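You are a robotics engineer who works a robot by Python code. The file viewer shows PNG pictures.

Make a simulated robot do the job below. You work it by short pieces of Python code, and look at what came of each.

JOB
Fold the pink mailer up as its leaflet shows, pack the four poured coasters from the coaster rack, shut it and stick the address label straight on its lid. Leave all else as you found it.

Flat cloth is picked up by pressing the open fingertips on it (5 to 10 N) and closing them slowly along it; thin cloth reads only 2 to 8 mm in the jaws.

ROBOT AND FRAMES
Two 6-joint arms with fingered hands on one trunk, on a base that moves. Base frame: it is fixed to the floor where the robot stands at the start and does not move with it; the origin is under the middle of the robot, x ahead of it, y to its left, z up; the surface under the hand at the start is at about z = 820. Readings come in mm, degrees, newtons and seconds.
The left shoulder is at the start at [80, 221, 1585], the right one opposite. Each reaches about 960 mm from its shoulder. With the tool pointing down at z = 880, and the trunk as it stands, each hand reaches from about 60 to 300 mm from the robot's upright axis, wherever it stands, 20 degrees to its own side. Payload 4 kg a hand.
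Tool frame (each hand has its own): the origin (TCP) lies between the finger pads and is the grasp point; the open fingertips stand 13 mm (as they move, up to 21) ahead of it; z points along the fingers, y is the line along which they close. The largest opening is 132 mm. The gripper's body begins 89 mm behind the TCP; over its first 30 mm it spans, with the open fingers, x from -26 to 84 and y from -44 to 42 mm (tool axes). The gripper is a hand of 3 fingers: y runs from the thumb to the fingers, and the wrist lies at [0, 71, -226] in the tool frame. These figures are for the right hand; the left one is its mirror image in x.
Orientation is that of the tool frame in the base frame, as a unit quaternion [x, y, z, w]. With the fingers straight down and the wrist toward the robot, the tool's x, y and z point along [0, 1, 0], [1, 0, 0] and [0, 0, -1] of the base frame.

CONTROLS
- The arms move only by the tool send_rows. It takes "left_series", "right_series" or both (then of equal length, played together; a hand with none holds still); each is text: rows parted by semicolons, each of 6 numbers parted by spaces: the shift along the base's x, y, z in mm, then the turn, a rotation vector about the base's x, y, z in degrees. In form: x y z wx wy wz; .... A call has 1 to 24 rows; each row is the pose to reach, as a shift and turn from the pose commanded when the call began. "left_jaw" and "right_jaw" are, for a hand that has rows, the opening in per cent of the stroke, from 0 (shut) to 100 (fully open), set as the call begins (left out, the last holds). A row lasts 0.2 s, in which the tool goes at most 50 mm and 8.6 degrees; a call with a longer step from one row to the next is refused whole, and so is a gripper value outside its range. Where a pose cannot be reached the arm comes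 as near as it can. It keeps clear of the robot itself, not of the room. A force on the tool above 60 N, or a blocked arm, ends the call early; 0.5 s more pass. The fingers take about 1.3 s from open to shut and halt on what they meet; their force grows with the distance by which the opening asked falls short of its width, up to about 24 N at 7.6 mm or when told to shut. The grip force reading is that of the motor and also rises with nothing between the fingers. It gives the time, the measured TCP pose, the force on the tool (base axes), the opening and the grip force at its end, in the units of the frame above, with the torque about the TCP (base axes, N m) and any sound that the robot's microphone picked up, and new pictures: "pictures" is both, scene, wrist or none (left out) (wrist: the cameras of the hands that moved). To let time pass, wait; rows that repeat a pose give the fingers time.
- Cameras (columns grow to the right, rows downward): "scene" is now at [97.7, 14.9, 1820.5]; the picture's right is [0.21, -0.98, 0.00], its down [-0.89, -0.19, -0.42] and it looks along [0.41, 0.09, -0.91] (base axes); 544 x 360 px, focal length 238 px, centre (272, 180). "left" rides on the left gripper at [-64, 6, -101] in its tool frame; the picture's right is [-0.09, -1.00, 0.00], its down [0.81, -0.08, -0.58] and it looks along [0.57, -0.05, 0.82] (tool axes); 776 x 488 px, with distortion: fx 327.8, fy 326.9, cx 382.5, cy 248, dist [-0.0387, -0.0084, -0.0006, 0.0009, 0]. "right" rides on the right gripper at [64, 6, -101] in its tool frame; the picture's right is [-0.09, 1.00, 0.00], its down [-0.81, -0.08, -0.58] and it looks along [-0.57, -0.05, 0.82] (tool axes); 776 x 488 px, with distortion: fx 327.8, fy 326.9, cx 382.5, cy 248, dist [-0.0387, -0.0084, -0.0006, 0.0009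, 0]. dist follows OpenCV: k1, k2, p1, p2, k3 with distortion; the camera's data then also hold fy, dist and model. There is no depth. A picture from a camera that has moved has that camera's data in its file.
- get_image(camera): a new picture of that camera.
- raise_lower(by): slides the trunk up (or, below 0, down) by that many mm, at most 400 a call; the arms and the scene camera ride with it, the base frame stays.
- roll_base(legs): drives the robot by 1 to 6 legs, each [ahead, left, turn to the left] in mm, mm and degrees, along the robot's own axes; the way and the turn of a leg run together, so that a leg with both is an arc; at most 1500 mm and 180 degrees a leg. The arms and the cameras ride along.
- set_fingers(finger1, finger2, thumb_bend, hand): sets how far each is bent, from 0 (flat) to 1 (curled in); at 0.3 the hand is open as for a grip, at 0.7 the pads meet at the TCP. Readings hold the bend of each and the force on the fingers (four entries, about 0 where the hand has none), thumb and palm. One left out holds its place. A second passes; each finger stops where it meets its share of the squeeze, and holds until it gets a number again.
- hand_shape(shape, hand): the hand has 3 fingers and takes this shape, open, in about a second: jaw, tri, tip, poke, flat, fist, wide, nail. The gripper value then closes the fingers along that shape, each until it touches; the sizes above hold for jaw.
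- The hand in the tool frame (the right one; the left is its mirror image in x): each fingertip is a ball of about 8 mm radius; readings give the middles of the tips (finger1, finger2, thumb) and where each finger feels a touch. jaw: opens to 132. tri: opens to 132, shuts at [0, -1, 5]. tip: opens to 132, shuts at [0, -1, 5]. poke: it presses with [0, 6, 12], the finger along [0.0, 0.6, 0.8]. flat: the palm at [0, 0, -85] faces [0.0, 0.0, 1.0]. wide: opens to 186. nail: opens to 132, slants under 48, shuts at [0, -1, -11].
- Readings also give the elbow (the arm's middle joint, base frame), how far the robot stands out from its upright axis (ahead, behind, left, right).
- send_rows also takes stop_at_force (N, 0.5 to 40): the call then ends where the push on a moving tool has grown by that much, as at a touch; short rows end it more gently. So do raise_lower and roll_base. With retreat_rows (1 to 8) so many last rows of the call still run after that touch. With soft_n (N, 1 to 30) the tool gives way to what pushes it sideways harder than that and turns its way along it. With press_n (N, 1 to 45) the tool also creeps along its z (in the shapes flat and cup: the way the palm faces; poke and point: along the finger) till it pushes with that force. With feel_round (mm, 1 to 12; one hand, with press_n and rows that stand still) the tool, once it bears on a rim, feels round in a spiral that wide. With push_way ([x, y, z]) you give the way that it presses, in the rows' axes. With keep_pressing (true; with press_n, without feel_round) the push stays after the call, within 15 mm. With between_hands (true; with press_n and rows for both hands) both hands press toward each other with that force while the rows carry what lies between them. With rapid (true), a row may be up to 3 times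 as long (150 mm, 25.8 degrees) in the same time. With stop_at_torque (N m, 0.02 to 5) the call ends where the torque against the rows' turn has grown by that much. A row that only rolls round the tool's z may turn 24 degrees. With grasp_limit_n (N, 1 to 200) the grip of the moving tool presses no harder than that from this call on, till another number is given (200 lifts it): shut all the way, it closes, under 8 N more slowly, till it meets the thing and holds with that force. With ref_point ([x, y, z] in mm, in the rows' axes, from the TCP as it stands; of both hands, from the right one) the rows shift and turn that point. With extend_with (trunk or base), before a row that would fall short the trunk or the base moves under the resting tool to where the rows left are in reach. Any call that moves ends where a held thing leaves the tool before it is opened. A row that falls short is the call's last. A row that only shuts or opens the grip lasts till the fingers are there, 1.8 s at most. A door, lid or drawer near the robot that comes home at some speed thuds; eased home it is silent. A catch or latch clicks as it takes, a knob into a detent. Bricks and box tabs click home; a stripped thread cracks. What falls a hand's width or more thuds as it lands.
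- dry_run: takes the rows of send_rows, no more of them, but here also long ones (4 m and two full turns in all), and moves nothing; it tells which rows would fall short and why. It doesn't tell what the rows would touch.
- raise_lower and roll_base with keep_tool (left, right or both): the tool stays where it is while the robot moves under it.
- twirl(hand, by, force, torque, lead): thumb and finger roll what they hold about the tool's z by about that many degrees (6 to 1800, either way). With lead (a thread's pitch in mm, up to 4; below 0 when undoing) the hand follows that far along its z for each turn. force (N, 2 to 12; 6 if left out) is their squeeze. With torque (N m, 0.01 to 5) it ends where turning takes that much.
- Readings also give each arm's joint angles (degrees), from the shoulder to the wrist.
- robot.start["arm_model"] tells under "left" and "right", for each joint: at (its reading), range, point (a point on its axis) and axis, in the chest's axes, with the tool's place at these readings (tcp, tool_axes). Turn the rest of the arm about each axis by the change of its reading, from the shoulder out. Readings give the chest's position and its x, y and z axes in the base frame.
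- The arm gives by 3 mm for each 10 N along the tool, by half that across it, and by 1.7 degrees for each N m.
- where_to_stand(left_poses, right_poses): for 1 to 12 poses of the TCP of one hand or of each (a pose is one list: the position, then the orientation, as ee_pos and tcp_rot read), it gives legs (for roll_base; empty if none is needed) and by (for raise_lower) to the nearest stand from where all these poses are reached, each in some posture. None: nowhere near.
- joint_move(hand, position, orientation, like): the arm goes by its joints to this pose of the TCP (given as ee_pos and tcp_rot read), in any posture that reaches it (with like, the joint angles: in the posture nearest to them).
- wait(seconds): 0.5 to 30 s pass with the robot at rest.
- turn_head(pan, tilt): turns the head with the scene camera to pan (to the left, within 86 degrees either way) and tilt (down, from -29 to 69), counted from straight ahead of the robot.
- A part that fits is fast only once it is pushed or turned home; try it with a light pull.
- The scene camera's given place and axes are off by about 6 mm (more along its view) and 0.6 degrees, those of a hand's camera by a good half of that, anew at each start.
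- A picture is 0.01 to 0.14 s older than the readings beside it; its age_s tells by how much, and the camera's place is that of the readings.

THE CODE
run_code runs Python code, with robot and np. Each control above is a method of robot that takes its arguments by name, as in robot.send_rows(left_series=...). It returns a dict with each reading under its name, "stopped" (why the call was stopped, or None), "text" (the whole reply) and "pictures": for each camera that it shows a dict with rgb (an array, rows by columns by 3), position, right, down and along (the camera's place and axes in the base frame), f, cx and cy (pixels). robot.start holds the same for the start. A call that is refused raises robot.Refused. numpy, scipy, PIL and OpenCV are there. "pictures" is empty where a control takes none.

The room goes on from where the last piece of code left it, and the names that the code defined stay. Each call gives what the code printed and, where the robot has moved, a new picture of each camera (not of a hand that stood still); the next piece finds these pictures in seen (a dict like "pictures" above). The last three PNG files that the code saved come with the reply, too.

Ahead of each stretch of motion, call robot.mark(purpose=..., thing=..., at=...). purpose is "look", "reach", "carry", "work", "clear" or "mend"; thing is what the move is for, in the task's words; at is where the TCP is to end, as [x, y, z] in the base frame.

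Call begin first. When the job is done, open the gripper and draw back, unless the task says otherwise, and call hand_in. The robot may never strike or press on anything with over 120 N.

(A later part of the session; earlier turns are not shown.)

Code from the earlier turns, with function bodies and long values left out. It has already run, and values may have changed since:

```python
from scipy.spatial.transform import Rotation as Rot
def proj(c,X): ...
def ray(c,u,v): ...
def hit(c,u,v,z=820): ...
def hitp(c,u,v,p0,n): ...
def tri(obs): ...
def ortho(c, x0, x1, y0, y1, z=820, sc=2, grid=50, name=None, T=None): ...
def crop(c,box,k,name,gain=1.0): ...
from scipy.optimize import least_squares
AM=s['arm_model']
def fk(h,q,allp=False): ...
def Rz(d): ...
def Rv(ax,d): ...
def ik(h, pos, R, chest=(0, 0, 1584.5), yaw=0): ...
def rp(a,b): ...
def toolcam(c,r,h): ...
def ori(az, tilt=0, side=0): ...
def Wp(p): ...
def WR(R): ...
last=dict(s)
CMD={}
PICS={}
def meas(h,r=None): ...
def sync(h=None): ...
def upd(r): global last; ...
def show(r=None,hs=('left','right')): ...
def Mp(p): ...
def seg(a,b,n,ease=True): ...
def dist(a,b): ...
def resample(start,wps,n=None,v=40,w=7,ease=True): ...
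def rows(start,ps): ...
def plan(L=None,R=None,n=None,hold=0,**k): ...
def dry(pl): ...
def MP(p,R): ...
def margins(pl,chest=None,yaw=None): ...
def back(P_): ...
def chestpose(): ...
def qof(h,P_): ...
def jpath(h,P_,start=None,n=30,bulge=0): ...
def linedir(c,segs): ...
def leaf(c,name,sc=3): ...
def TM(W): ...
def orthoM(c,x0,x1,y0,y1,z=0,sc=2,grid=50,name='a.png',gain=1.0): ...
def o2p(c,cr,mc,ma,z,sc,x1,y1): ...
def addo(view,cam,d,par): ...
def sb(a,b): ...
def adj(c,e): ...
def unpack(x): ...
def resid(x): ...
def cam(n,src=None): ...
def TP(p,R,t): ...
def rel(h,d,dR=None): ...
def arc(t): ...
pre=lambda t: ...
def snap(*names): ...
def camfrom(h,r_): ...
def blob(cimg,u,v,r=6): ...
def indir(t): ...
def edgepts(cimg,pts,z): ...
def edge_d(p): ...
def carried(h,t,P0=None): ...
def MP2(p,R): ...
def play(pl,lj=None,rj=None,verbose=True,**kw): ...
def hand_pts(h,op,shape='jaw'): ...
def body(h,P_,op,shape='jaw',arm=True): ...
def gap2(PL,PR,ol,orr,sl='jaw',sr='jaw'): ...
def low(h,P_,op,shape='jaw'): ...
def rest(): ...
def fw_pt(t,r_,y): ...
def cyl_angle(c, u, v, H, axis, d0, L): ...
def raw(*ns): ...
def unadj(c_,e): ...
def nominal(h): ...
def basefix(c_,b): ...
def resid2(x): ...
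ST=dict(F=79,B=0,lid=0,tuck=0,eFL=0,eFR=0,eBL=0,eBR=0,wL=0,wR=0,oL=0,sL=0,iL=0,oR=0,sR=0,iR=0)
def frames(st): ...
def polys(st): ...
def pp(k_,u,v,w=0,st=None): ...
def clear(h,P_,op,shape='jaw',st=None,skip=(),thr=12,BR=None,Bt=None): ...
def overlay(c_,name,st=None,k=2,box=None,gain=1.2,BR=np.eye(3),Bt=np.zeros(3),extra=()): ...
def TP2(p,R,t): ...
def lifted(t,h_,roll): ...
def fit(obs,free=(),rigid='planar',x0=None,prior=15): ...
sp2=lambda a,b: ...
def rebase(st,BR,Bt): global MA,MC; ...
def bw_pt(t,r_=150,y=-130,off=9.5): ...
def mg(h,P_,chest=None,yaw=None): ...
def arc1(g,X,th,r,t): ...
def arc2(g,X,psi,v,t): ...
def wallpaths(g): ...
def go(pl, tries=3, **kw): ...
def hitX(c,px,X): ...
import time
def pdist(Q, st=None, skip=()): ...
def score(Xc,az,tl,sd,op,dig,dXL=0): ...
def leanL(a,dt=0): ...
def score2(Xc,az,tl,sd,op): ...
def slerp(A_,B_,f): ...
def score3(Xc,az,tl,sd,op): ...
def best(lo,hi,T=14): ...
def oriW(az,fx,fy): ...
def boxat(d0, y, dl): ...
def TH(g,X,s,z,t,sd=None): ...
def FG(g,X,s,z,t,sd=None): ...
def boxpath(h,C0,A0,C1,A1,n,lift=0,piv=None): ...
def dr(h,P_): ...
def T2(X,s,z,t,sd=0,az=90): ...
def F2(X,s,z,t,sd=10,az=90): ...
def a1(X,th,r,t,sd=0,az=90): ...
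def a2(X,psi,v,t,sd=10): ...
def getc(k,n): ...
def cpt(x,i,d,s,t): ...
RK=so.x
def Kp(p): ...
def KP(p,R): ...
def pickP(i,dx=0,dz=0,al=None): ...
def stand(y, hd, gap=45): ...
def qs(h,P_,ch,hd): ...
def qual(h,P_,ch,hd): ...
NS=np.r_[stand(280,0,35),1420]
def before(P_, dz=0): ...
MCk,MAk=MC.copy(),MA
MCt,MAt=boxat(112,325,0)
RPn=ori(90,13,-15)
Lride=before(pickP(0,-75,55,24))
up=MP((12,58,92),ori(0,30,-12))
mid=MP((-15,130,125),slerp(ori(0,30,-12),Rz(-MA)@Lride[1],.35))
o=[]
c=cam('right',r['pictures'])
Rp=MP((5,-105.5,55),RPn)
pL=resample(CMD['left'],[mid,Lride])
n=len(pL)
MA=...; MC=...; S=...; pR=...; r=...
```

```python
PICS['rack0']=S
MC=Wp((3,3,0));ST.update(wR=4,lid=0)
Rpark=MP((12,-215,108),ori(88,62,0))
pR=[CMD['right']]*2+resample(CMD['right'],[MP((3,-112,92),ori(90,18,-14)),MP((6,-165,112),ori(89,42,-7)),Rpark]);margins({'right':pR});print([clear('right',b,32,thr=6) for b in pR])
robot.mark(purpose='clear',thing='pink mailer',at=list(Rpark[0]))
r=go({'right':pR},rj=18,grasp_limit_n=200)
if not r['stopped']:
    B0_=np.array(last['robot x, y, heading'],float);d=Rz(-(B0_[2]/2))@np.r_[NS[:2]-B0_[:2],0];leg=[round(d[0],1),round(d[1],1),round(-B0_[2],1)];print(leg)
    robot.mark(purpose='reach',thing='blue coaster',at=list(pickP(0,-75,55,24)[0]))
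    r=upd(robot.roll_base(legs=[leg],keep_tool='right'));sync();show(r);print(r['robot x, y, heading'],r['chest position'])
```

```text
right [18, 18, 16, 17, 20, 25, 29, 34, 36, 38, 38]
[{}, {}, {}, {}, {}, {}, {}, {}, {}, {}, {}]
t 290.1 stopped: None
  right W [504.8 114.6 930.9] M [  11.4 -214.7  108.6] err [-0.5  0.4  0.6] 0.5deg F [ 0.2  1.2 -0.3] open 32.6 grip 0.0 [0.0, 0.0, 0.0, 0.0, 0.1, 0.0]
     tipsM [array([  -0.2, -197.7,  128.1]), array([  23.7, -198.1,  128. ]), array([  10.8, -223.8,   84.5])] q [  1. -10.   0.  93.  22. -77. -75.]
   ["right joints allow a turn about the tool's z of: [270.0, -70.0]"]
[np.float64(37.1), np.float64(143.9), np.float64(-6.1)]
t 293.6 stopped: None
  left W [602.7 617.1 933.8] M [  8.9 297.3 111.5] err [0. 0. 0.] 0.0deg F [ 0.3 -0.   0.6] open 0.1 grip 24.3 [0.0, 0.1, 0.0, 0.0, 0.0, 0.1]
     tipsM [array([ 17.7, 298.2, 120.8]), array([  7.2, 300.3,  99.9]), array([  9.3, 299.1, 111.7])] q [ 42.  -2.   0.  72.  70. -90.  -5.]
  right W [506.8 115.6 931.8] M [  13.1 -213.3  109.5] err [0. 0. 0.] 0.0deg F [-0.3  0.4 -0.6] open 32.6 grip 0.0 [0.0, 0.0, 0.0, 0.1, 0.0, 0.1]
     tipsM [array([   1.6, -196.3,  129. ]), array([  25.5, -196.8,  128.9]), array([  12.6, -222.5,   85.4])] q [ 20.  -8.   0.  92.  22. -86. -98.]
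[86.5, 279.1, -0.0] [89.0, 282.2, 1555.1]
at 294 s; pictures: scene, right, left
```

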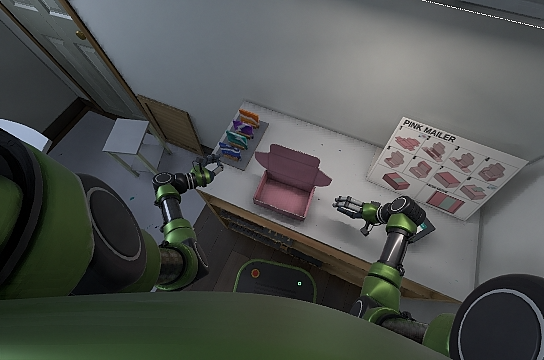

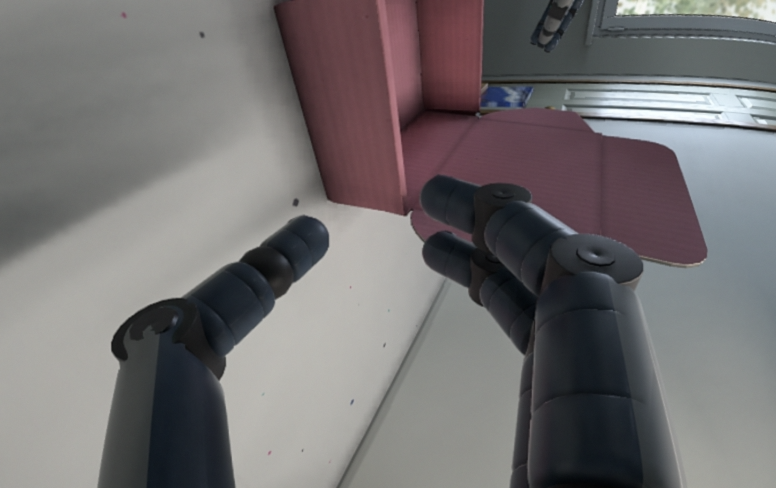

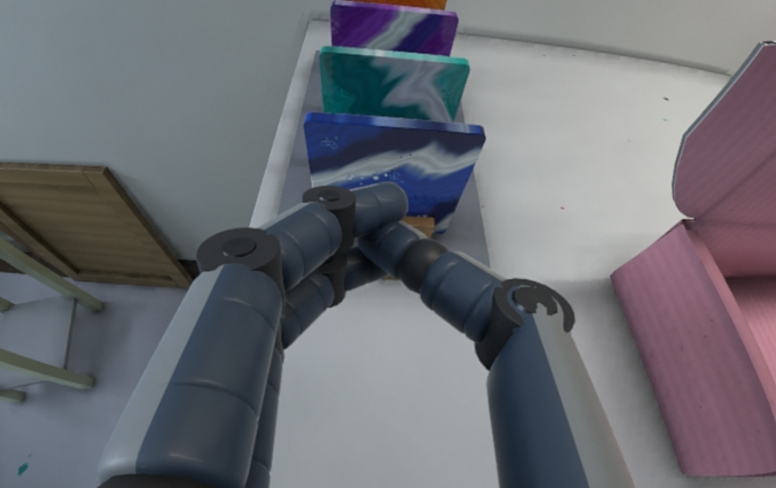

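```python
PICS['rack1']=snap('scene','left','right')
r=upd(robot.raise_lower(by=-135,keep_tool='both'));sync();show(r);print(r['chest position'])
PICS['rack2']=snap('scene','left','right')
crop(PICS['rack2']['left'],(280,0,520,260),4,'a.png',1.3)
crop(PICS['rack0']['left'],(150,0,410,215),4,'b.png',1.3)
```

```text
t 296.2 stopped: None
  left W [601.1 615.1 935.1] M [  7.7 295.  112.8] err [0. 0. 0.] 0.0deg F [-0.   0.2  0.2] open 0.1 grip 23.8 [0.0, 0.1, 0.0, 0.0, 0.0, 0.1]
     tipsM [array([ 16.5, 295.9, 122.1]), array([  6. , 298.1, 101.2]), array([  8.1, 296.8, 113. ])] q [ 42.  -7.   0. 101.  72. -98.  17.]
  right W [506.2 115.6 932.7] M [  12.6 -213.4  110.4] err [0. 0. 0.] 0.0deg F [0.1 0.4 0.7] open 32.6 grip 0.1 [0.0, 0.0, 0.0, 0.1, 0.0, 0.1]
     tipsM [array([   1. , -196.4,  129.9]), array([  24.9, -196.9,  129.8]), array([  12. , -222.6,   86.3])] q [  20.   -9.    0.  115.   23. -107.  -89.]
[89.1, 282.3, 1420.7]
at 296 s; pictures: scene, a.png, b.png
```

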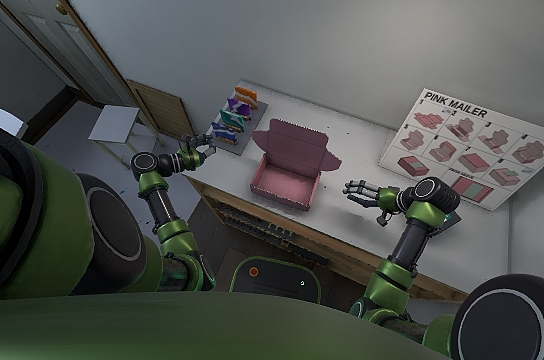

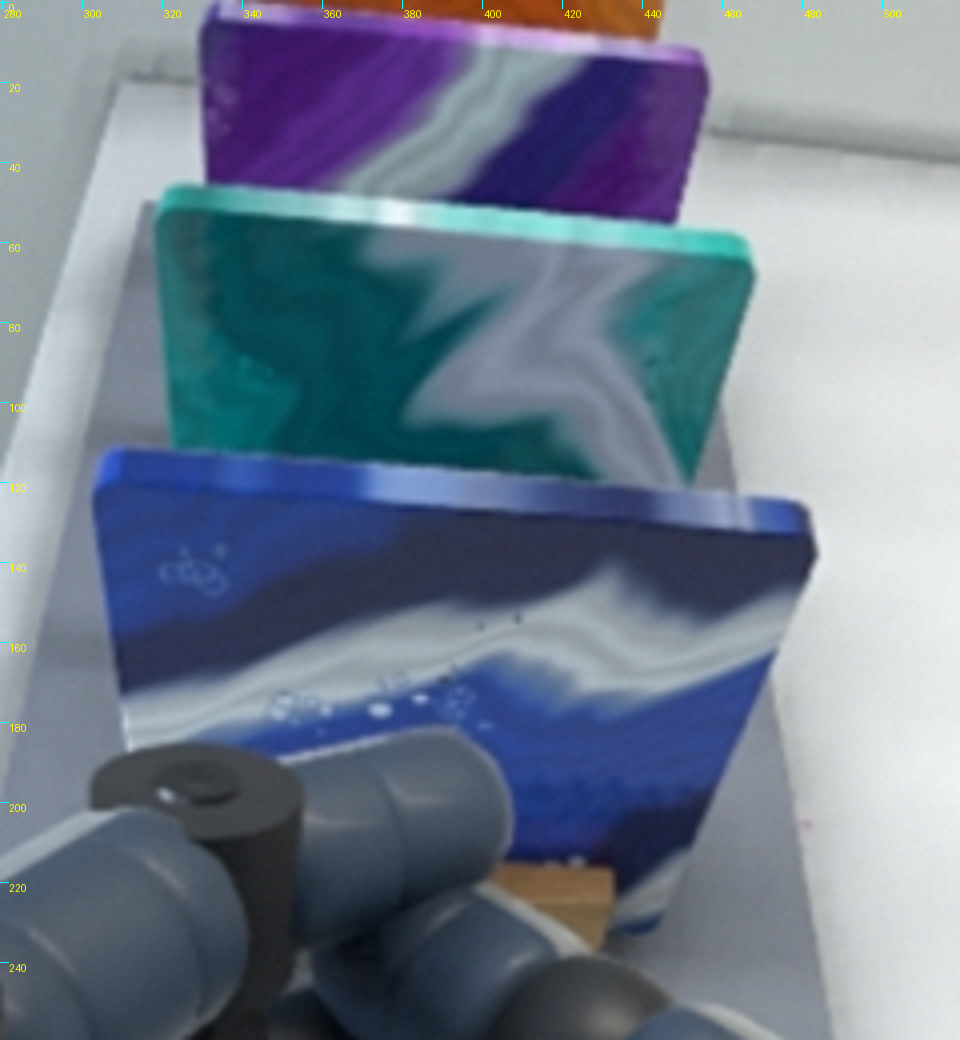

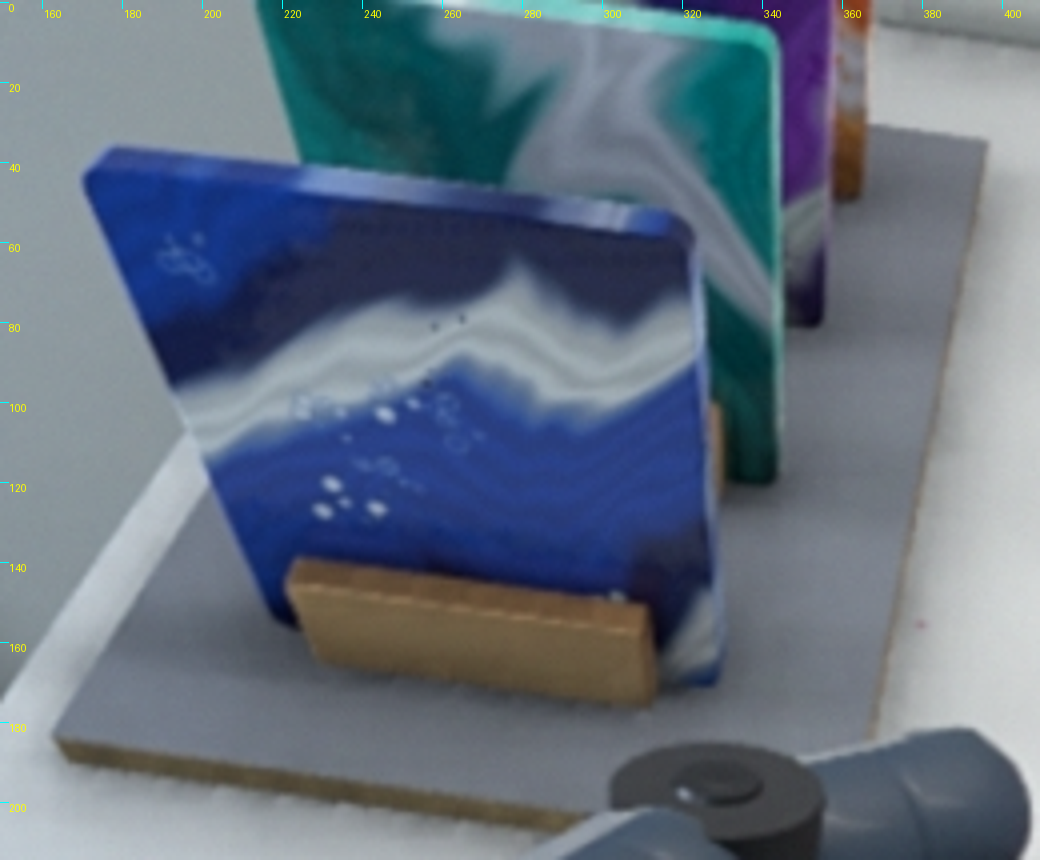

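```python
c2,c0_=PICS['rack2']['left'],PICS['rack0']['left']
CO2=[(c2,0,-1,1,1,(302,120)),(c2,0,-1,-1,1,(485.5,133.3)),(c2,0,-1,-1,0,(443,233)),(c2,1,-1,1,1,(318,51.5)),(c2,1,-1,-1,1,(469.3,64.3)),(c2,2,-1,1,1,(329,4)),(c2,2,-1,-1,1,(457.7,15.5)),(c2,0,1,1,1,(305.5,111)),(c2,0,1,-1,1,(482.5,124.5)),
(c0_,0,-1,1,1,(168,40.5)),(c0_,0,-1,-1,1,(321.5,58.7)),(c0_,0,-1,-1,0,(328,171.3)),(c0_,0,-1,1,0,(218.5,156)),(c0_,1,-1,-1,1,(343.3,10.5)),(c0_,1,-1,-1,0,(342,120.7)),(c0_,2,-1,-1,0,(354,81)),(c0_,3,-1,-1,0,(364,49.3)),(c0_,0,1,1,1,(175,35.5))]
def rs_(x): return np.r_[np.concatenate([(proj(c,cpt(x,i,d,s,t)+(np.r_[x[8:10],0] if c is c0_ else 0))-px) for c,i,d,s,t,px in CO2]),x[8:10]/3]
so=least_squares(rs_,np.r_[RK,0,0],loss='soft_l1');print(so.x.round(1));print(np.abs(so.fun).reshape(-1,2).max(1).round(1));RKn=so.x[:8]
for o in ([(c2,374,177),(c0_,246,103)],[(c2,409,154),(c0_,265,79)],[(c2,432,141),(c0_,279,64)]):
    X,e=tri(o);print((Rz(-RKn[3])@(X-RKn[:3])).round(1),np.abs(e).max().round(1))
S=PICS['rack2'];overlay(S['scene'],'a.png',k=6,box=(220,100,360,230));overlay(S['right'],'b.png',k=2);overlay(S['left'],'c.png',k=2)
```

```text
[676.3 594.2 830.8 -10.4  65.3  94.6  94.7   7.4  -1.1   1.7]
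[1.3 0.5 1.  0.3 0.5 0.2 0.7 0.2 0.4 0.4 0.1 1.9 0.1 1.2 2.  1.3 0.6 1.7 0.6]
[-5.5  9.2 57.3] 0.9
[-6.4 -9.  78.2] 1.3
[ -6.4 -19.8  89. ] 0.6
at 296 s; pictures: a.png, b.png, c.png
```

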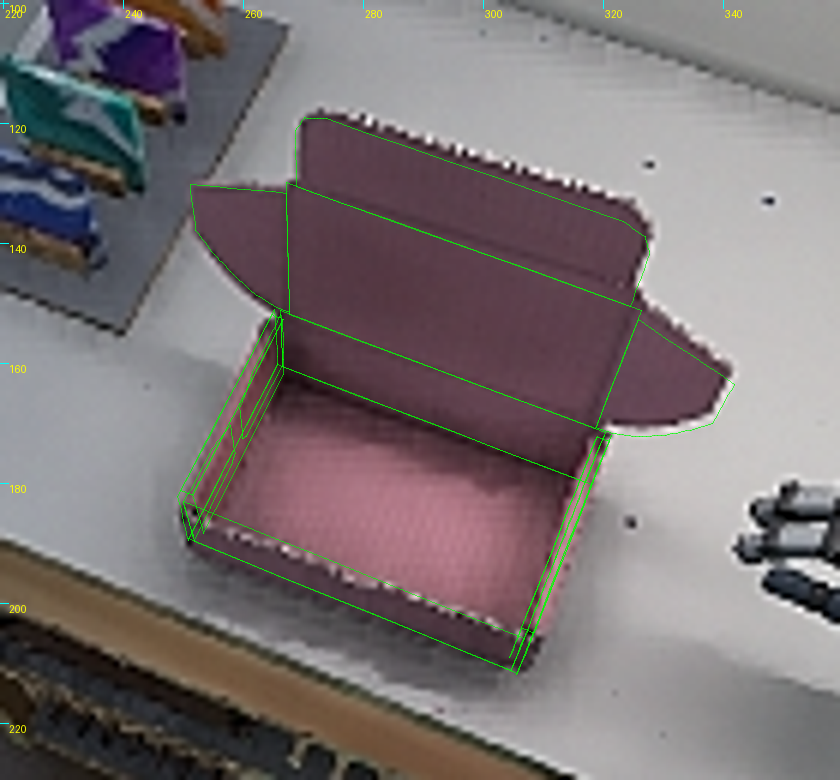

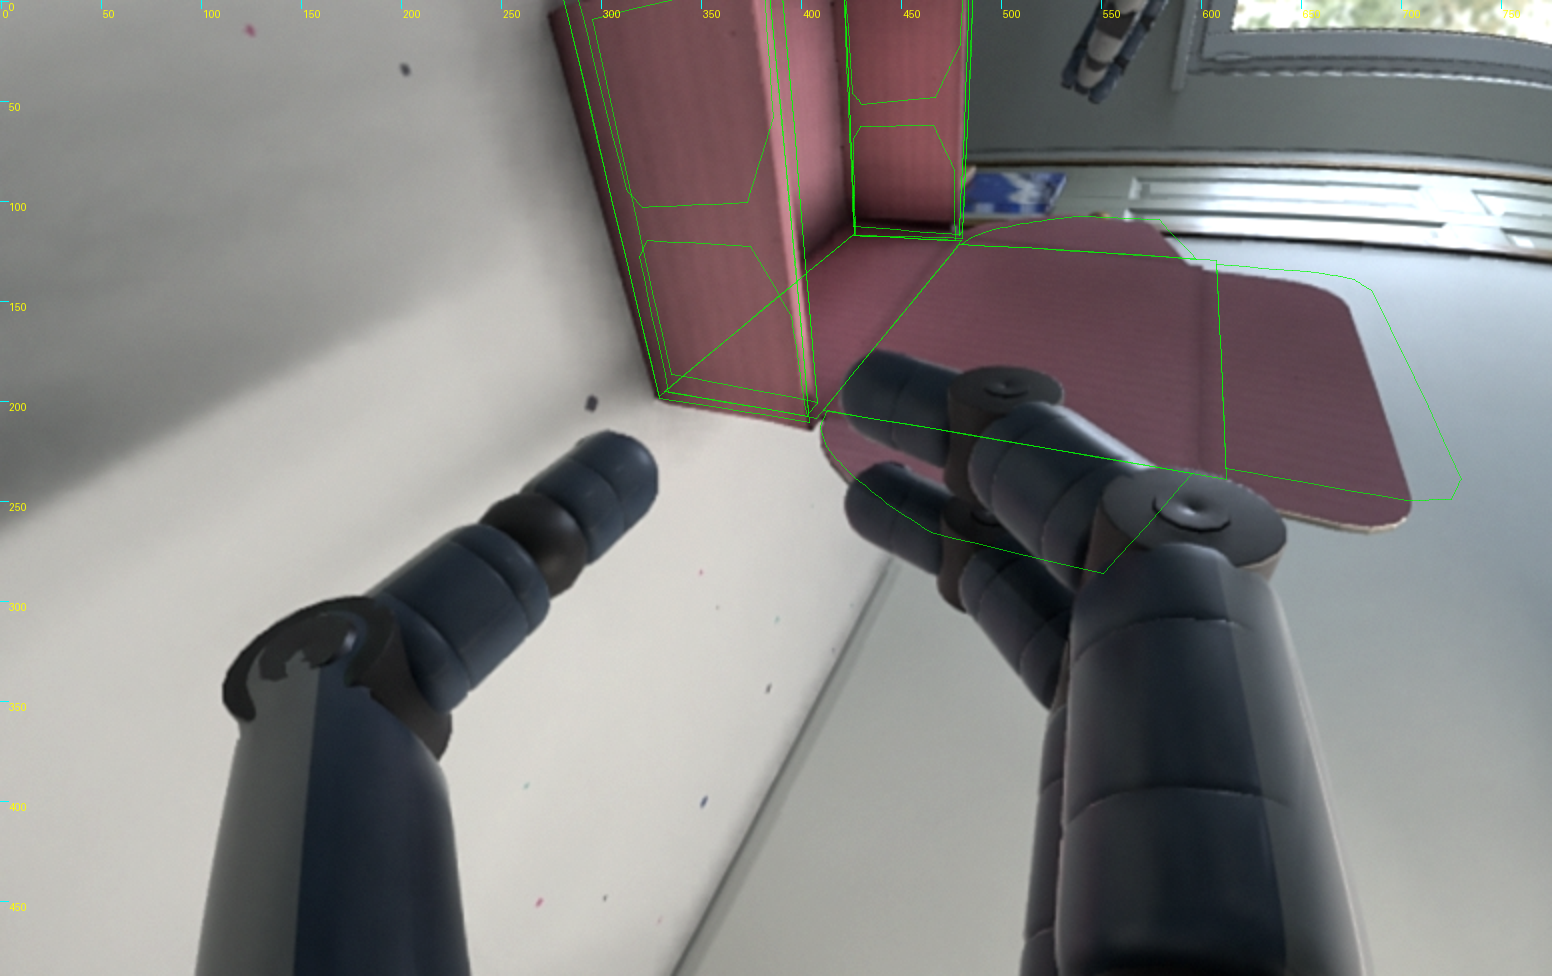

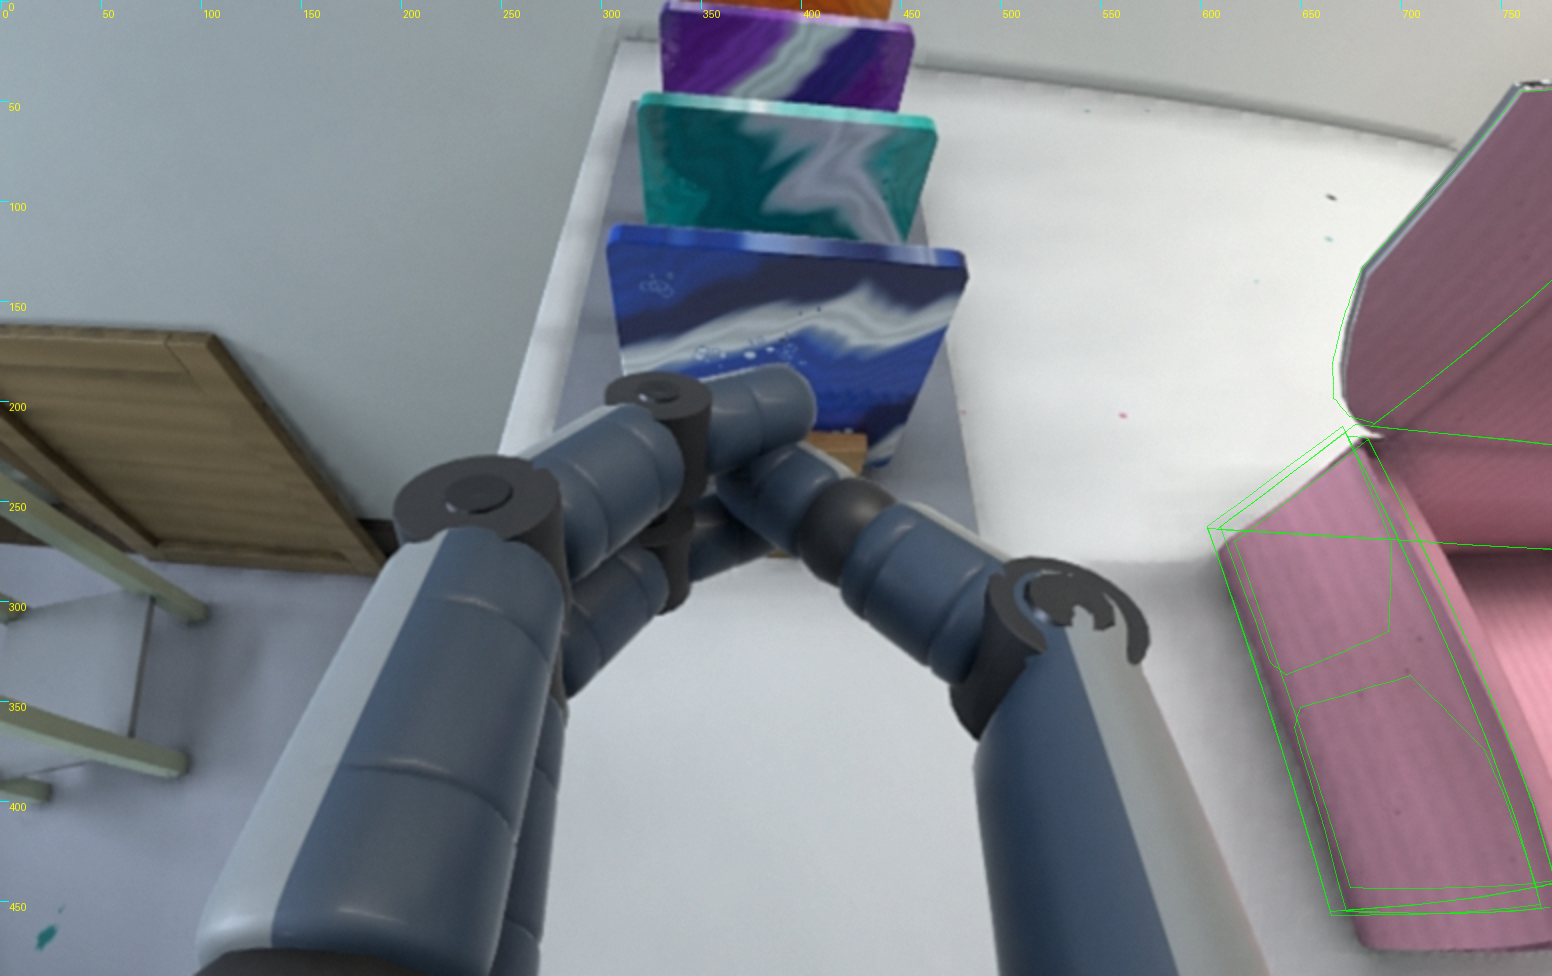

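```python
RK=RKn.copy();RK[0]-=0.7;RK[7]=8
cs,cl,cr=S['scene'],S['left'],S['right']
obs=[(cl,'oL',(68.5,0,-1),(608,275)),(cl,'oL',(68.5,68,-1),(680,220)),(cl,'oL',(-68.5,0,-1),(681,474)),(cr,'oR',(68.5,0,-1),(328,200)),(cr,'oR',(-68.5,0,-1),(274,7)),(cr,'oR',(68.5,68,-1),(405,214)),
(cs,'wL',(102,58),(251.2,130.5)),(cs,'wR',(102,58),(341.3,160.8)),(cs,'lid',(99,131),(267.8,130.3)),(cs,'lid',(-99,131),(325.5,148)),(cr,'lid',(99,131),(600,133))]
st_,BR,Bt=fit(obs,free=('lid','wR','wL'));rebase(st_,BR,Bt);FR=frames(ST)
AL=16
def pickP(i,dx=0,dz=0,al=None,dy=0):
    R=ori(90,0,-(90-(al or AL)));return KP(np.array([i*RK[4]-0.5+dx,dy,47.5+dz])-R@[0,0,4.5],R)
def placeP(k,dz=0,ex=0,X=4,Y=0):
    R=ori(-90,0,AL+ex);return MP(np.array([X,Y,2.5+8*k+4.5+dz])-R@[0,0,4.5],R)
CW=np.array([[a*47.5,b*47.5,c*4] for a in (-1,-.5,0,.5,1) for b in (-1,-.5,0,.5,1) for c in (-1,1)],float)
P0=pickP(0);Cc=(np.array([RK[:3]+Rz(RK[3])@np.array([c[2],c[1],47.5+c[0]]) for c in CW])-P0[0])@P0[1]   # coaster points in the tool frame
def cclear(P_):
    Q=(P_[0]+Cc@P_[1].T-MC)@Rz(MA);D=pdist(Q);k=min(D,key=lambda k:D[k].min());return round(D[k].min()),k
for P_ in (pickP(0),pickP(0,0,30),pickP(3),placeP(0),placeP(3,60,12)): print(qof('left',P_).round(),qual('left',P_,*chestpose()),cclear(P_),clear('left',P_,96,thr=20))
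```

```text
fit [-3.5 -4.6  3.4] {'lid': -5.4, 'wR': 10.3, 'wL': -0.5} res [0.8 3.8 0.3 1.7 2.2 0.7 0.1 2.1 1.3 3.7 4. ]
[531.4 323.5 822.3] -7.87173316663595
[ 33.   0.   0.  78.  79. -83.   0.] 19.0 (87, 'wL') {}
[ 33.  -1.   0.  85.  78. -84.   5.] 16.789488749815398 (86, 'wL') {}
[ 18.  33.   0.  30.  88. -67. -14.] 19.0 (232, 'wL') {}
[ -39.    0.    0.   97.  -43. -104.  -61.] 11.256357741995018 (1, 'floor') {'floor': (-7, 'f_dist'), 'F': (10, 'cam')}
[ -43.   -4.    0.  113.  -50. -106.  -61.] 8.712095974285731 (19, 'lid') {}
at 296 s; pictures: none, as the robot has not moved
```

```python
def jp(h,a,b,bump=(0,0,0),n=24):
    o=jpath(h,b,start=a,n=n);return [(p+Rz(MA)@np.array(bump,float)*np.sin(np.pi*(i+1)/n),R) for i,(p,R) in enumerate(o)]
def hoverP(k): return placeP(0,88,14,X=-8,Y=8)
def carry(i,k,bump=(-45,0,5)):
    W1=pickP(0,-25,45,AL+4)
    w=[pickP(i,0,30)]+([pickP(i,-20,42)] if i>0 else [])+[W1]+jp('left',W1,hoverP(k),bump)+[placeP(k,40,3,X=2),placeP(k,14)]
    return w
for bump in ((0,0,0),(-25,0,10),(-45,0,10)):
    w=carry(0,0,bump);p=resample(pickP(0),w,w=8);print(bump,len(p))
    print([int(qual('left',a,*chestpose())) for a in p]);print([cclear(a) for a in p]);print([clear('left',a,96,thr=15) for a in p]);print([gap2(a,meas('right'),96,32)[0] for a in p][::3])
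print([Mp(a[0]).round().tolist() for a in p[::2]])
```

```text
, 'F'), (17, 'F'), (20, 'F'), (17, 'B'), (15, 'floor')]
[{}, {}, {}, {}, {}, {}, {}, {}, {'oL': (11, 't_dist')}, {'floor': (13, 't_dist'), 'B': (13, 't_dist'), 'eFL': (15, 't_mid'), 'eBL': (3, 't_dist'), 'oL': (-1, 't_dist'), 'iL': (6, 't_dist')}, {'floor': (2, 't_dist'), 'eFL': (4, 't_mid'), 'eBL': (-8, 't_dist'), 'wL': (0, 'f_mid'), 'oL': (-10, 't_dist'), 'sL': (13, 't_prox'), 'iL': (-5, 't_dist')}, {'floor': (-6, 't_dist'), 'eFL': (-5, 't_mid'), 'eBL': (-10, 't_mid'), 'wL': (-10, 'f_mid'), 'oL': (-12, 't_mid'), 'sL': (8, 't_prox'), 'iL': (-10, 't_dist')}, {'floor': (-9, 't_dist'), 'lid': (3, 'f_mid'), 'eFL': (-12, 't_mid'), 'eBL': (-6, 't_mid'), 'wL': (-11, 'f_mid'), 'oL': (-14, 't_mid'), 'sL': (3, 't_prox'), 'iL': (-11, 't_mid')}, {'floor': (-9, 't_dist'), 'B': (13, 'f_mid'), 'lid': (-9, 'f_mid'), 'eFL': (-14, 't_mid'), 'eBL': (1, 't_mid'), 'wL': (-9, 'f_mid'), 'oL': (-13, 't_prox'), 'sL': (-4, 't_prox'), 'iL': (-13, 't_mid')}, {'floor': (-9, 't_dist'), 'B': (6, 'f_dist'), 'lid': (-10, 'f_dist'), 'eFL': (-14, 't_prox'), 'eBL': (7, 't_mid'), 'wL': (-4, 'f_mid'), 'oL': (-14, 't_prox'), 'sL': (-10, 't_prox'), 'iL': (-14, 't_mid')}, {'floor': (-9, 't_dist'), 'B': (-3, 'f_dist'), 'lid': (-9, 'f_mid'), 'eFL': (-14, 't_prox'), 'eBL': (11, 't_mid'), 'oL': (-13, 't_prox'), 'sL': (-14, 't_prox'), 'iL': (-14, 't_prox')}, {'floor': (-10, 't_dist'), 'B': (-7, 'f_dist'), 'lid': (-9, 'f_dist'), 'eFL': (-10, 't_prox'), 'eBL': (15, 't_dist'), 'oL': (-6, 't_prox'), 'sL': (-9, 't_prox'), 'iL': (-13, 't_prox')}, {'floor': (-9, 't_dist'), 'B': (-7, 'f_dist'), 'lid': (-7, 'f_dist'), 'eFL': (-5, 't_prox'), 'oL': (-2, 't_prox'), 'sL': (-9, 't_prox'), 'iL': (-9, 't_prox')}, {'floor': (-7, 't_dist'), 'B': (-2, 'f_dist'), 'lid': (-1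, 'f_dist'), 'eFL': (-3, 't_mid'), 'oL': (1, 't_mid'), 'sL': (-3, 't_prox'), 'iL': (-6, 't_mid')}, {'floor': (2, 't_dist'), 'B': (8, 'f_dist'), 'lid': (8, 'f_dist'), 'eFL': (0, 't_mid'), 'oL': (4, 't_mid'), 'sL': (-2, 't_prox'), 'iL': (-4, 't_mid')}, {'floor': (13, 't_dist'), 'eFL': (3, 't_mid'), 'oL': (6, 't_mid'), 'sL': (-1, 't_mid'), 'iL': (-1, 't_mid')}, {'eFL': (11, 't_mid'), 'oL': (13, 't_mid'), 'sL': (6, 't_mid'), 'iL': (6, 't_mid')}, {'sL': (13, 't_mid'), 'iL': (13, 't_mid')}, {}, {}, {}, {}, {}, {'floor': (7, 'f_dist')}]
[389, 378, 344, 301, 245, 211, 182, 150, 130, 124]
(-25, 0, 10) 29
[17, 13, 10, 10, 10, 10, 10, 10, 11, 12, 13, 14, 16, 17, 16, 15, 14, 14, 13, 12, 11, 11, 10, 10, 9, 9, 8, 8, 9]
[(86, 'wL'), (84, 'wL'), (75, 'wL'), (54, 'wL'), (32, 'wL'), (10, 'wL'), (4, 'wL'), (2, 'wL'), (0, 'wL'), (-1, 'eBL'), (-1, 'wL'), (-1, 'eBL'), (-1, 'iL'), (-1, 'iL'), (-1, 'oL'), (-1, 'iL'), (-1, 'floor'), (0, 'floor'), (-1, 'B'), (4, 'B'), (6, 'F'), (7, 'F'), (9, 'F'), (11, 'F'), (15, 'F'), (17, 'F'), (20, 'F'), (17, 'B'), (15, 'floor')]
[{}, {}, {}, {}, {}, {}, {}, {}, {'oL': (11, 't_dist')}, {'eFL': (10, 't_mid'), 'eBL': (3, 't_dist'), 'oL': (-1, 't_dist'), 'sL': (12, 't_mid'), 'iL': (6, 't_dist')}, {'floor': (10, 't_dist'), 'eFL': (-2, 't_mid'), 'eBL': (-8, 't_dist'), 'wL': (-3, 'f_dist'), 'oL': (-10, 't_dist'), 'sL': (9, 't_prox'), 'iL': (-5, 't_dist')}, {'floor': (3, 't_dist'), 'eFL': (-10, 't_mid'), 'eBL': (-4, 't_dist'), 'wL': (-8, 'f_dist'), 'oL': (-12, 't_mid'), 'sL': (5, 't_prox'), 'iL': (-10, 't_dist')}, {'floor': (-3, 't_dist'), 'F': (14, 't_prox'), 'B': (14, 'f_dist'), 'lid': (-6, 'f_dist'), 'eFL': (-12, 't_mid'), 'eBL': (6, 't_dist'), 'wL': (-10, 'f_dist'), 'oL': (-14, 't_mid'), 'sL': (-2, 't_prox'), 'iL': (-11, 't_mid')}, {'floor': (-7, 't_dist'), 'F':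 (7, 't_prox'), 'B': (4, 'f_dist'), 'lid': (-9, 'f_dist'), 'eFL': (-14, 't_mid'), 'eBL': (9, 'f_dist'), 'wL': (-8, 'f_dist'), 'oL': (-13, 't_prox'), 'sL': (-6, 't_prox'), 'iL': (-13, 't_mid')}, {'floor': (-8, 't_dist'), 'F': (2, 't_prox'), 'B': (0, 'f_dist'), 'lid': (-8, 'f_dist'), 'eFL': (-14, 't_prox'), 'wL': (9, 'f_dist'), 'oL': (-14, 't_prox'), 'sL': (-9, 't_prox'), 'iL': (-14, 't_mid')}, {'floor': (-8, 't_dist'), 'F': (-1, 't_prox'), 'B': (0, 'f_dist'), 'lid': (-3, 'f_dist'), 'eFL': (-14, 't_prox'), 'oL': (-10, 't_prox'), 'sL': (-11, 't_prox'), 'iL': (-14, 't_prox')}, {'floor': (-9, 't_dist'), 'F': (-2, 't_prox'), 'B': (5, 'f_dist'), 'lid': (4, 'f_dist'), 'eFL': (-8, 't_prox'), 'oL': (-6, 't_prox'), 'sL': (-13, 't_prox'), 'iL': (-13, 't_prox')}, {'floor': (-5, 't_dist'), 'F': (-1, 't_prox'), 'B': (12, 'f_dist'), 'lid': (12, 'f_dist'), 'eFL': (-5, 't_prox'), 'oL': (-1, 't_prox'), 'sL': (-6, 't_prox'), 'iL': (-9, 't_prox')}, {'floor': (1, 't_dist'), 'F': (1, 't_prox'), 'eFL': (-3, 't_mid'), 'oL': (1, 't_mid'), 'sL': (-6, 't_prox'), 'iL': (-6, 't_mid')}, {'floor': (9, 't_dist'), 'F': (6, 't_prox'), 'eFL': (0, 't_mid'), 'oL': (4, 't_mid'), 'sL': (-3, 't_mid'), 'iL': (-4, 't_mid')}, {'F': (10, 't_mid'), 'eFL': (5, 't_mid'), 'oL': (7, 't_mid'), 'sL': (0, 't_mid'), 'iL': (0, 't_mid')}, {'eFL': (12, 't_mid'), 'oL': (14, 't_mid'), 'sL': (7, 't_mid'), 'iL': (7, 't_mid')}, {'sL': (13, 't_dist'), 'iL': (13, 't_dist')}, {}, {}, {}, {}, {}, {'floor': (7, 'f_dist')}]
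[389, 377, 343, 302, 247, 215, 178, 148, 130, 124]
(-45, 0, 10) 29
[17, 13, 10, 9, 9, 8, 8, 8, 8, 9, 11, 13, 15, 17, 16, 16, 15, 14, 13, 12, 11, 10, 10, 9, 9, 9, 8, 8, 9]
[(86, 'wL'), (84, 'wL'), (75, 'wL'), (54, 'wL'), (32, 'wL'), (12, 'wL'), (12, 'wL'), (9, 'wL'), (4, 'wL'), (-1, 'eBL'), (0, 'iL'), (-1, 'eBL'), (-1, 'iL'), (-1, 'sL'), (-1, 'oL'), (-1, 'iL'), (-1, 'floor'), (0, 'floor'), (2, 'iL'), (3, 'F'), (2, 'F'), (-1, 'F'), (2, 'F'), (7, 'F'), (13, 'F'), (17, 'F'), (20, 'F'), (17, 'B'), (15, 'floor')]
[{}, {}, {}, {}, {}, {}, {}, {}, {'oL': (11, 't_dist')}, {'eFL': (6, 't_dist'), 'eBL': (3, 't_dist'), 'oL': (-1, 't_dist'), 'sL': (12, 't_mid'), 'iL': (6, 't_dist')}, {'floor': (10, 't_dist'), 'eFL': (-6, 't_dist'), 'eBL': (-7, 't_dist'), 'wL': (-1, 'f_dist'), 'oL': (-10, 't_dist'), 'sL': (9, 't_prox'), 'iL': (-5, 't_dist')}, {'floor': (3, 't_dist'), 'F': (9, 't_mid'), 'eFL': (-10, 't_mid'), 'eBL': (6, 't_dist'), 'wL': (-6, 'f_dist'), 'oL': (-12, 't_mid'), 'sL': (5, 't_prox'), 'iL': (-10, 't_dist')}, {'floor': (-3, 't_dist'), 'F': (-1, 't_mid'), 'B': (11, 'f_dist'), 'lid': (2, 'f_dist'), 'eFL': (-12, 't_mid'), 'eBL': (13, 'f_dist'), 'wL': (-3, 'f_dist'), 'oL': (-14, 't_mid'), 'sL': (-2, 't_prox'), 'iL': (-11, 't_mid')}, {'floor': (-7, 't_dist'), 'F': (-9, 't_prox'), 'B': (6, 'f_dist'), 'lid': (3, 'f_dist'), 'eFL': (-14, 't_mid'), 'eBL': (7, 'f_dist'), 'wL': (4, 'f_dist'), 'oL': (-13, 't_prox'), 'sL': (-5, 't_prox'), 'iL': (-13, 't_mid')}, {'floor': (-8, 't_dist'), 'F': (-13, 't_mid'), 'B': (11, 'f_dist'), 'lid': (10, 'f_dist'), 'eFL': (-13, 't_prox'), 'oL': (-10, 't_prox'), 'sL': (-4, 't_prox'), 'iL': (-10, 't_mid')}, {'floor': (-8, 't_dist'), 'F': (-12, 't_mid'), 'eFL': (-9, 't_prox'), 'oL': (-6, 't_prox'), 'sL': (-2, 't_prox'), 'iL': (-7, 't_mid')}, {'floor': (-9, 't_dist'),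 'F': (-12, 't_mid'), 'eFL': (-7, 't_prox'), 'oL': (-3, 't_prox'), 'sL': (-2, 't_prox'), 'iL': (-5, 't_mid')}, {'floor': (-5, 't_dist'), 'F': (-13, 't_mid'), 'eFL': (-5, 't_mid'), 'oL': (-1, 't_mid'), 'sL': (-1, 't_prox'), 'iL': (-5, 't_mid')}, {'floor': (1, 't_dist'), 'F': (-13, 't_prox'), 'eFL': (-3, 't_mid'), 'oL': (1, 't_mid'), 'sL': (-4, 't_prox'), 'iL': (-5, 't_mid')}, {'floor': (9, 't_dist'), 'F': (-8, 't_mid'), 'eFL': (0, 't_mid'), 'oL': (4, 't_mid'), 'sL': (-3, 't_mid'), 'iL': (-4, 't_mid')}, {'F': (-1, 't_mid'), 'eFL': (5, 't_mid'), 'oL': (7, 't_mid'), 'sL': (0, 't_mid'), 'iL': (0, 't_mid')}, {'F': (11, 't_mid'), 'eFL': (12, 't_mid'), 'oL': (14, 't_mid'), 'sL': (7, 't_mid'), 'iL': (7, 't_mid')}, {'sL': (13, 't_dist'), 'iL': (13, 't_dist')}, {}, {}, {}, {}, {}, {'floor': (7, 'f_dist')}]
[389, 376, 342, 303, 250, 220, 177, 149, 130, 124]
[[101.0, 288.0, 78.0], [76.0, 282.0, 101.0], [72.0, 247.0, 91.0], [64.0, 209.0, 80.0], [52.0, 170.0, 69.0], [37.0, 134.0, 58.0], [20.0, 101.0, 50.0], [5.0, 75.0, 44.0], [-7.0, 54.0, 42.0], [-14.0, 39.0, 46.0], [-15.0, 27.0, 56.0], [-14.0, 18.0, 71.0], [-11.0, 10.0, 92.0], [-3.0, 3.0, 67.0], [3.0, -0.0, 25.0]]
at 296 s; pictures: none, as the robot has not moved
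```

```python
ch_,hd_=chestpose()
def FKW(h,q):
    p,R=fk(h,q);return ch_+Rz(hd_)@p,Rz(hd_)@R
HP={}
def hp(h,op):
    if (h,op) not in HP: HP[h,op]=hand_pts(h,op,'wide')
    return HP[h,op]
def jspline(h,a,b,x,n=24):
    q0,q1=qof(h,a),qof(h,b);f0,f1=FKW(h,q0),FKW(h,q1);out=[];Q=[]
    e0=Rot.from_matrix(a[1]@f0[1].T).as_rotvec();e1=Rot.from_matrix(b[1]@f1[1].T).as_rotvec()
    for t in np.arange(1,n+1)/n:
        q=q0+(q1-q0)*t;q[[0,1,3,4,5,6]]+=x[:6]*np.sin(np.pi*t)+x[6:]*np.sin(2*np.pi*t)
        p,R=FKW(h,q);out.append((p+(a[0]-f0[0])*(1-t)+(b[0]-f1[0])*t,Rot.from_rotvec(e0*(1-t)+e1*t).as_matrix()@R));Q.append(q)
    return out,np.array(Q)
def optpath(h,a,b,op,load=None,want=20,n=14,x0=None,extra=None,mm=7):
    X,r_,tg=hp(h,op)
    if load is not None: X=np.r_[X,load];r_=np.r_[r_,np.zeros(len(load))]
    rg=np.array(AM[h]['range'])[[0,1,3,4,5,6]]
    def res(x):
        ps,Q=jspline(h,a,b,x,n);o=[];pv=a
        for (p,R),q in zip(ps,Q):
            W=p+X@R.T;Qm=(W-MC)@Rz(MA);D=np.min(list(pdist(Qm).values()),axis=0)-r_
            inside=(np.abs(Qm[:,0])<66)&(np.abs(Qm[:,1])<100)
            o.append(np.sqrt((np.maximum(0,want-D)**2).sum())*.6);o.append(max(0,want+25-(Qm[:,2]-r_).min())*.5)
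            if extra: o.append(extra(W,r_))
            qq=q[[0,1,3,4,5,6]];o.append(max(0,mm-np.minimum(qq-rg[:,0],rg[:,1]-qq).min())*3)
            o.append(max(0,377*np.sin(np.radians(-q[1]))*np.sin(np.radians(q[0]))-26)*1. if q[1]<0 else 0)
            d=dist(pv,(p,R));o+=[d[0]*.12,d[1]*.4];pv=(p,R)
        return np.r_[o,x*.03]
    so=least_squares(res,np.zeros(12) if x0 is None else x0,max_nfev=40,diff_step=None,x_scale=10)
    return so.x
W1=pickP(0,-25,45,AL+4);HV=hoverP(0)
t0=time.time();xL=optpath('left',W1,HV,96,Cc,x0=np.array([0,-5,15,0,0,0,0,0,0,0,0,0.]));print(xL.round(1),time.time()-t0)
p,Q=jspline('left',W1,HV,xL,20)
for a in p: print(Mp(a[0]).round(),int(qual('left',a,ch_,hd_)),cclear(a),clear('left',a,96,thr=22),clear('left',a,112,thr=14))
```

```text
[ 11.8  -6.7  20.8  -0.2 -11.4  -1.5   4.    1.4  -3.9   3.6  -2.3  -0.7] 22.47034239768982
[ 70. 274. 107.] 9 (62, 'wL') {} {}
[ 62. 260. 109.] 8 (46, 'wL') {} {}
[ 53. 246. 111.] 7 (38, 'wL') {} {}
[ 45. 231. 113.] 6 (43, 'wL') {} {}
[ 36. 217. 113.] 6 (46, 'wL') {} {}
[ 28. 202. 114.] 5 (42, 'wL') {} {}
[ 20. 188. 115.] 6 (35, 'wL') {} {}
[ 13. 174. 117.] 7 (35, 'wL') {} {}
[  7. 161. 120.] 7 (30, 'oL') {} {}
[  2. 148. 124.] 6 (27, 'oL') {} {}
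[ -2. 136. 127.] 6 (19, 'wL') {} {}
[ -5. 123. 131.] 6 (20, 'wL') {} {}
[ -6. 111. 133.] 7 (20, 'wL') {} {}
[ -7.  98. 133.] 7 (20, 'lid') {} {}
[ -7.  84. 131.] 8 (21, 'lid') {} {}
[ -7.  70. 127.] 8 (21, 'lid') {} {}
[ -7.  55. 121.] 8 (20, 'F') {'oL': (21, 't_dist'), 'sL': (21, 't_dist'), 'iL': (21, 't_dist')} {}
[ -7.  40. 114.] 9 (19, 'F') {'sL': (21, 't_dist'), 'iL': (21, 't_dist')} {}
[ -8.  24. 106.] 9 (18, 'F') {} {}
[-10.   8.  99.] 9 (19, 'F') {} {}
at 296 s; pictures: none, as the robot has not moved
```

```python
import inspect
S=snap('scene','left','right')
overlay(S['scene'],'s.png',k=2)
crop(S['left'],(0,0,776,488),2,'l.png',1.1)
crop(S['right'],(0,0,776,488),2,'r.png',1.1)
print(last['text'])
```

```text
clock: 296.2
left_ee_pos: [601.1, 615.1, 935.1]
left_tcp_rot: [0.09, 0.835, -0.055, 0.541]
left_force: [0.0, 0.2, 0.2]
left_moment: [0.04, 0.03, -0.01]
left_opening: 0.1
left_grip_force: 23.8
left_shape: wide
left_bend: [0.73, 0.73, 0.73]
left_finger forces: [0.0, 0.1, 0.0, 0.0, 0.0, 0.1]
left_fingertips: [[-12.1, 1.1, 4.2], [11.3, 3.0, 3.1], [-0.3, 1.8, 0.2]]
left_joint angles: [42.2, -7.1, 0.0, 101.0, 71.9, -97.8, 17.3]
left_elbow: [162.1, 497.5, 1044.9]
right_ee_pos: [506.2, 115.6, 932.7]
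right_tcp_rot: [0.105, 0.85, 0.512, 0.06]
right_force: [0.2, 0.4, 0.7]
right_moment: [0.01, 0.0, -0.01]
right_opening: 32.6
right_grip_force: 0.1
right_shape: wide
right_bend: [0.6, 0.6, 0.6]
right_finger forces: [0.0, 0.0, 0.0, 0.1, 0.0, 0.1]
right_fingertips: [[12.4, 24.9, 5.5], [-11.5, 25.2, 6.0], [0.0, -25.6, 3.2]]
right_joint angles: [19.8, -9.0, 0.0, 115.0, 23.0, -107.2, -89.1]
right_elbow: [148.2, 67.4, 1042.8]
trunk travel left (down, up): [-673.0, 167.0]
robot x, y, heading: [86.3, 278.8, -0.0]
stands out: [537.0, 290.0, 509.0, 386.0]
chest position: [89.1, 282.3, 1420.7]
chest axes: [[1.0, 0.0011, -0.0013], [-0.0011, 1.0, -0.0002], [0.0013, 0.0002, 1.0]]
head pan, tilt: [12.3, 64.9]
at 296 s; pictures: s.png, l.png, r.png
```

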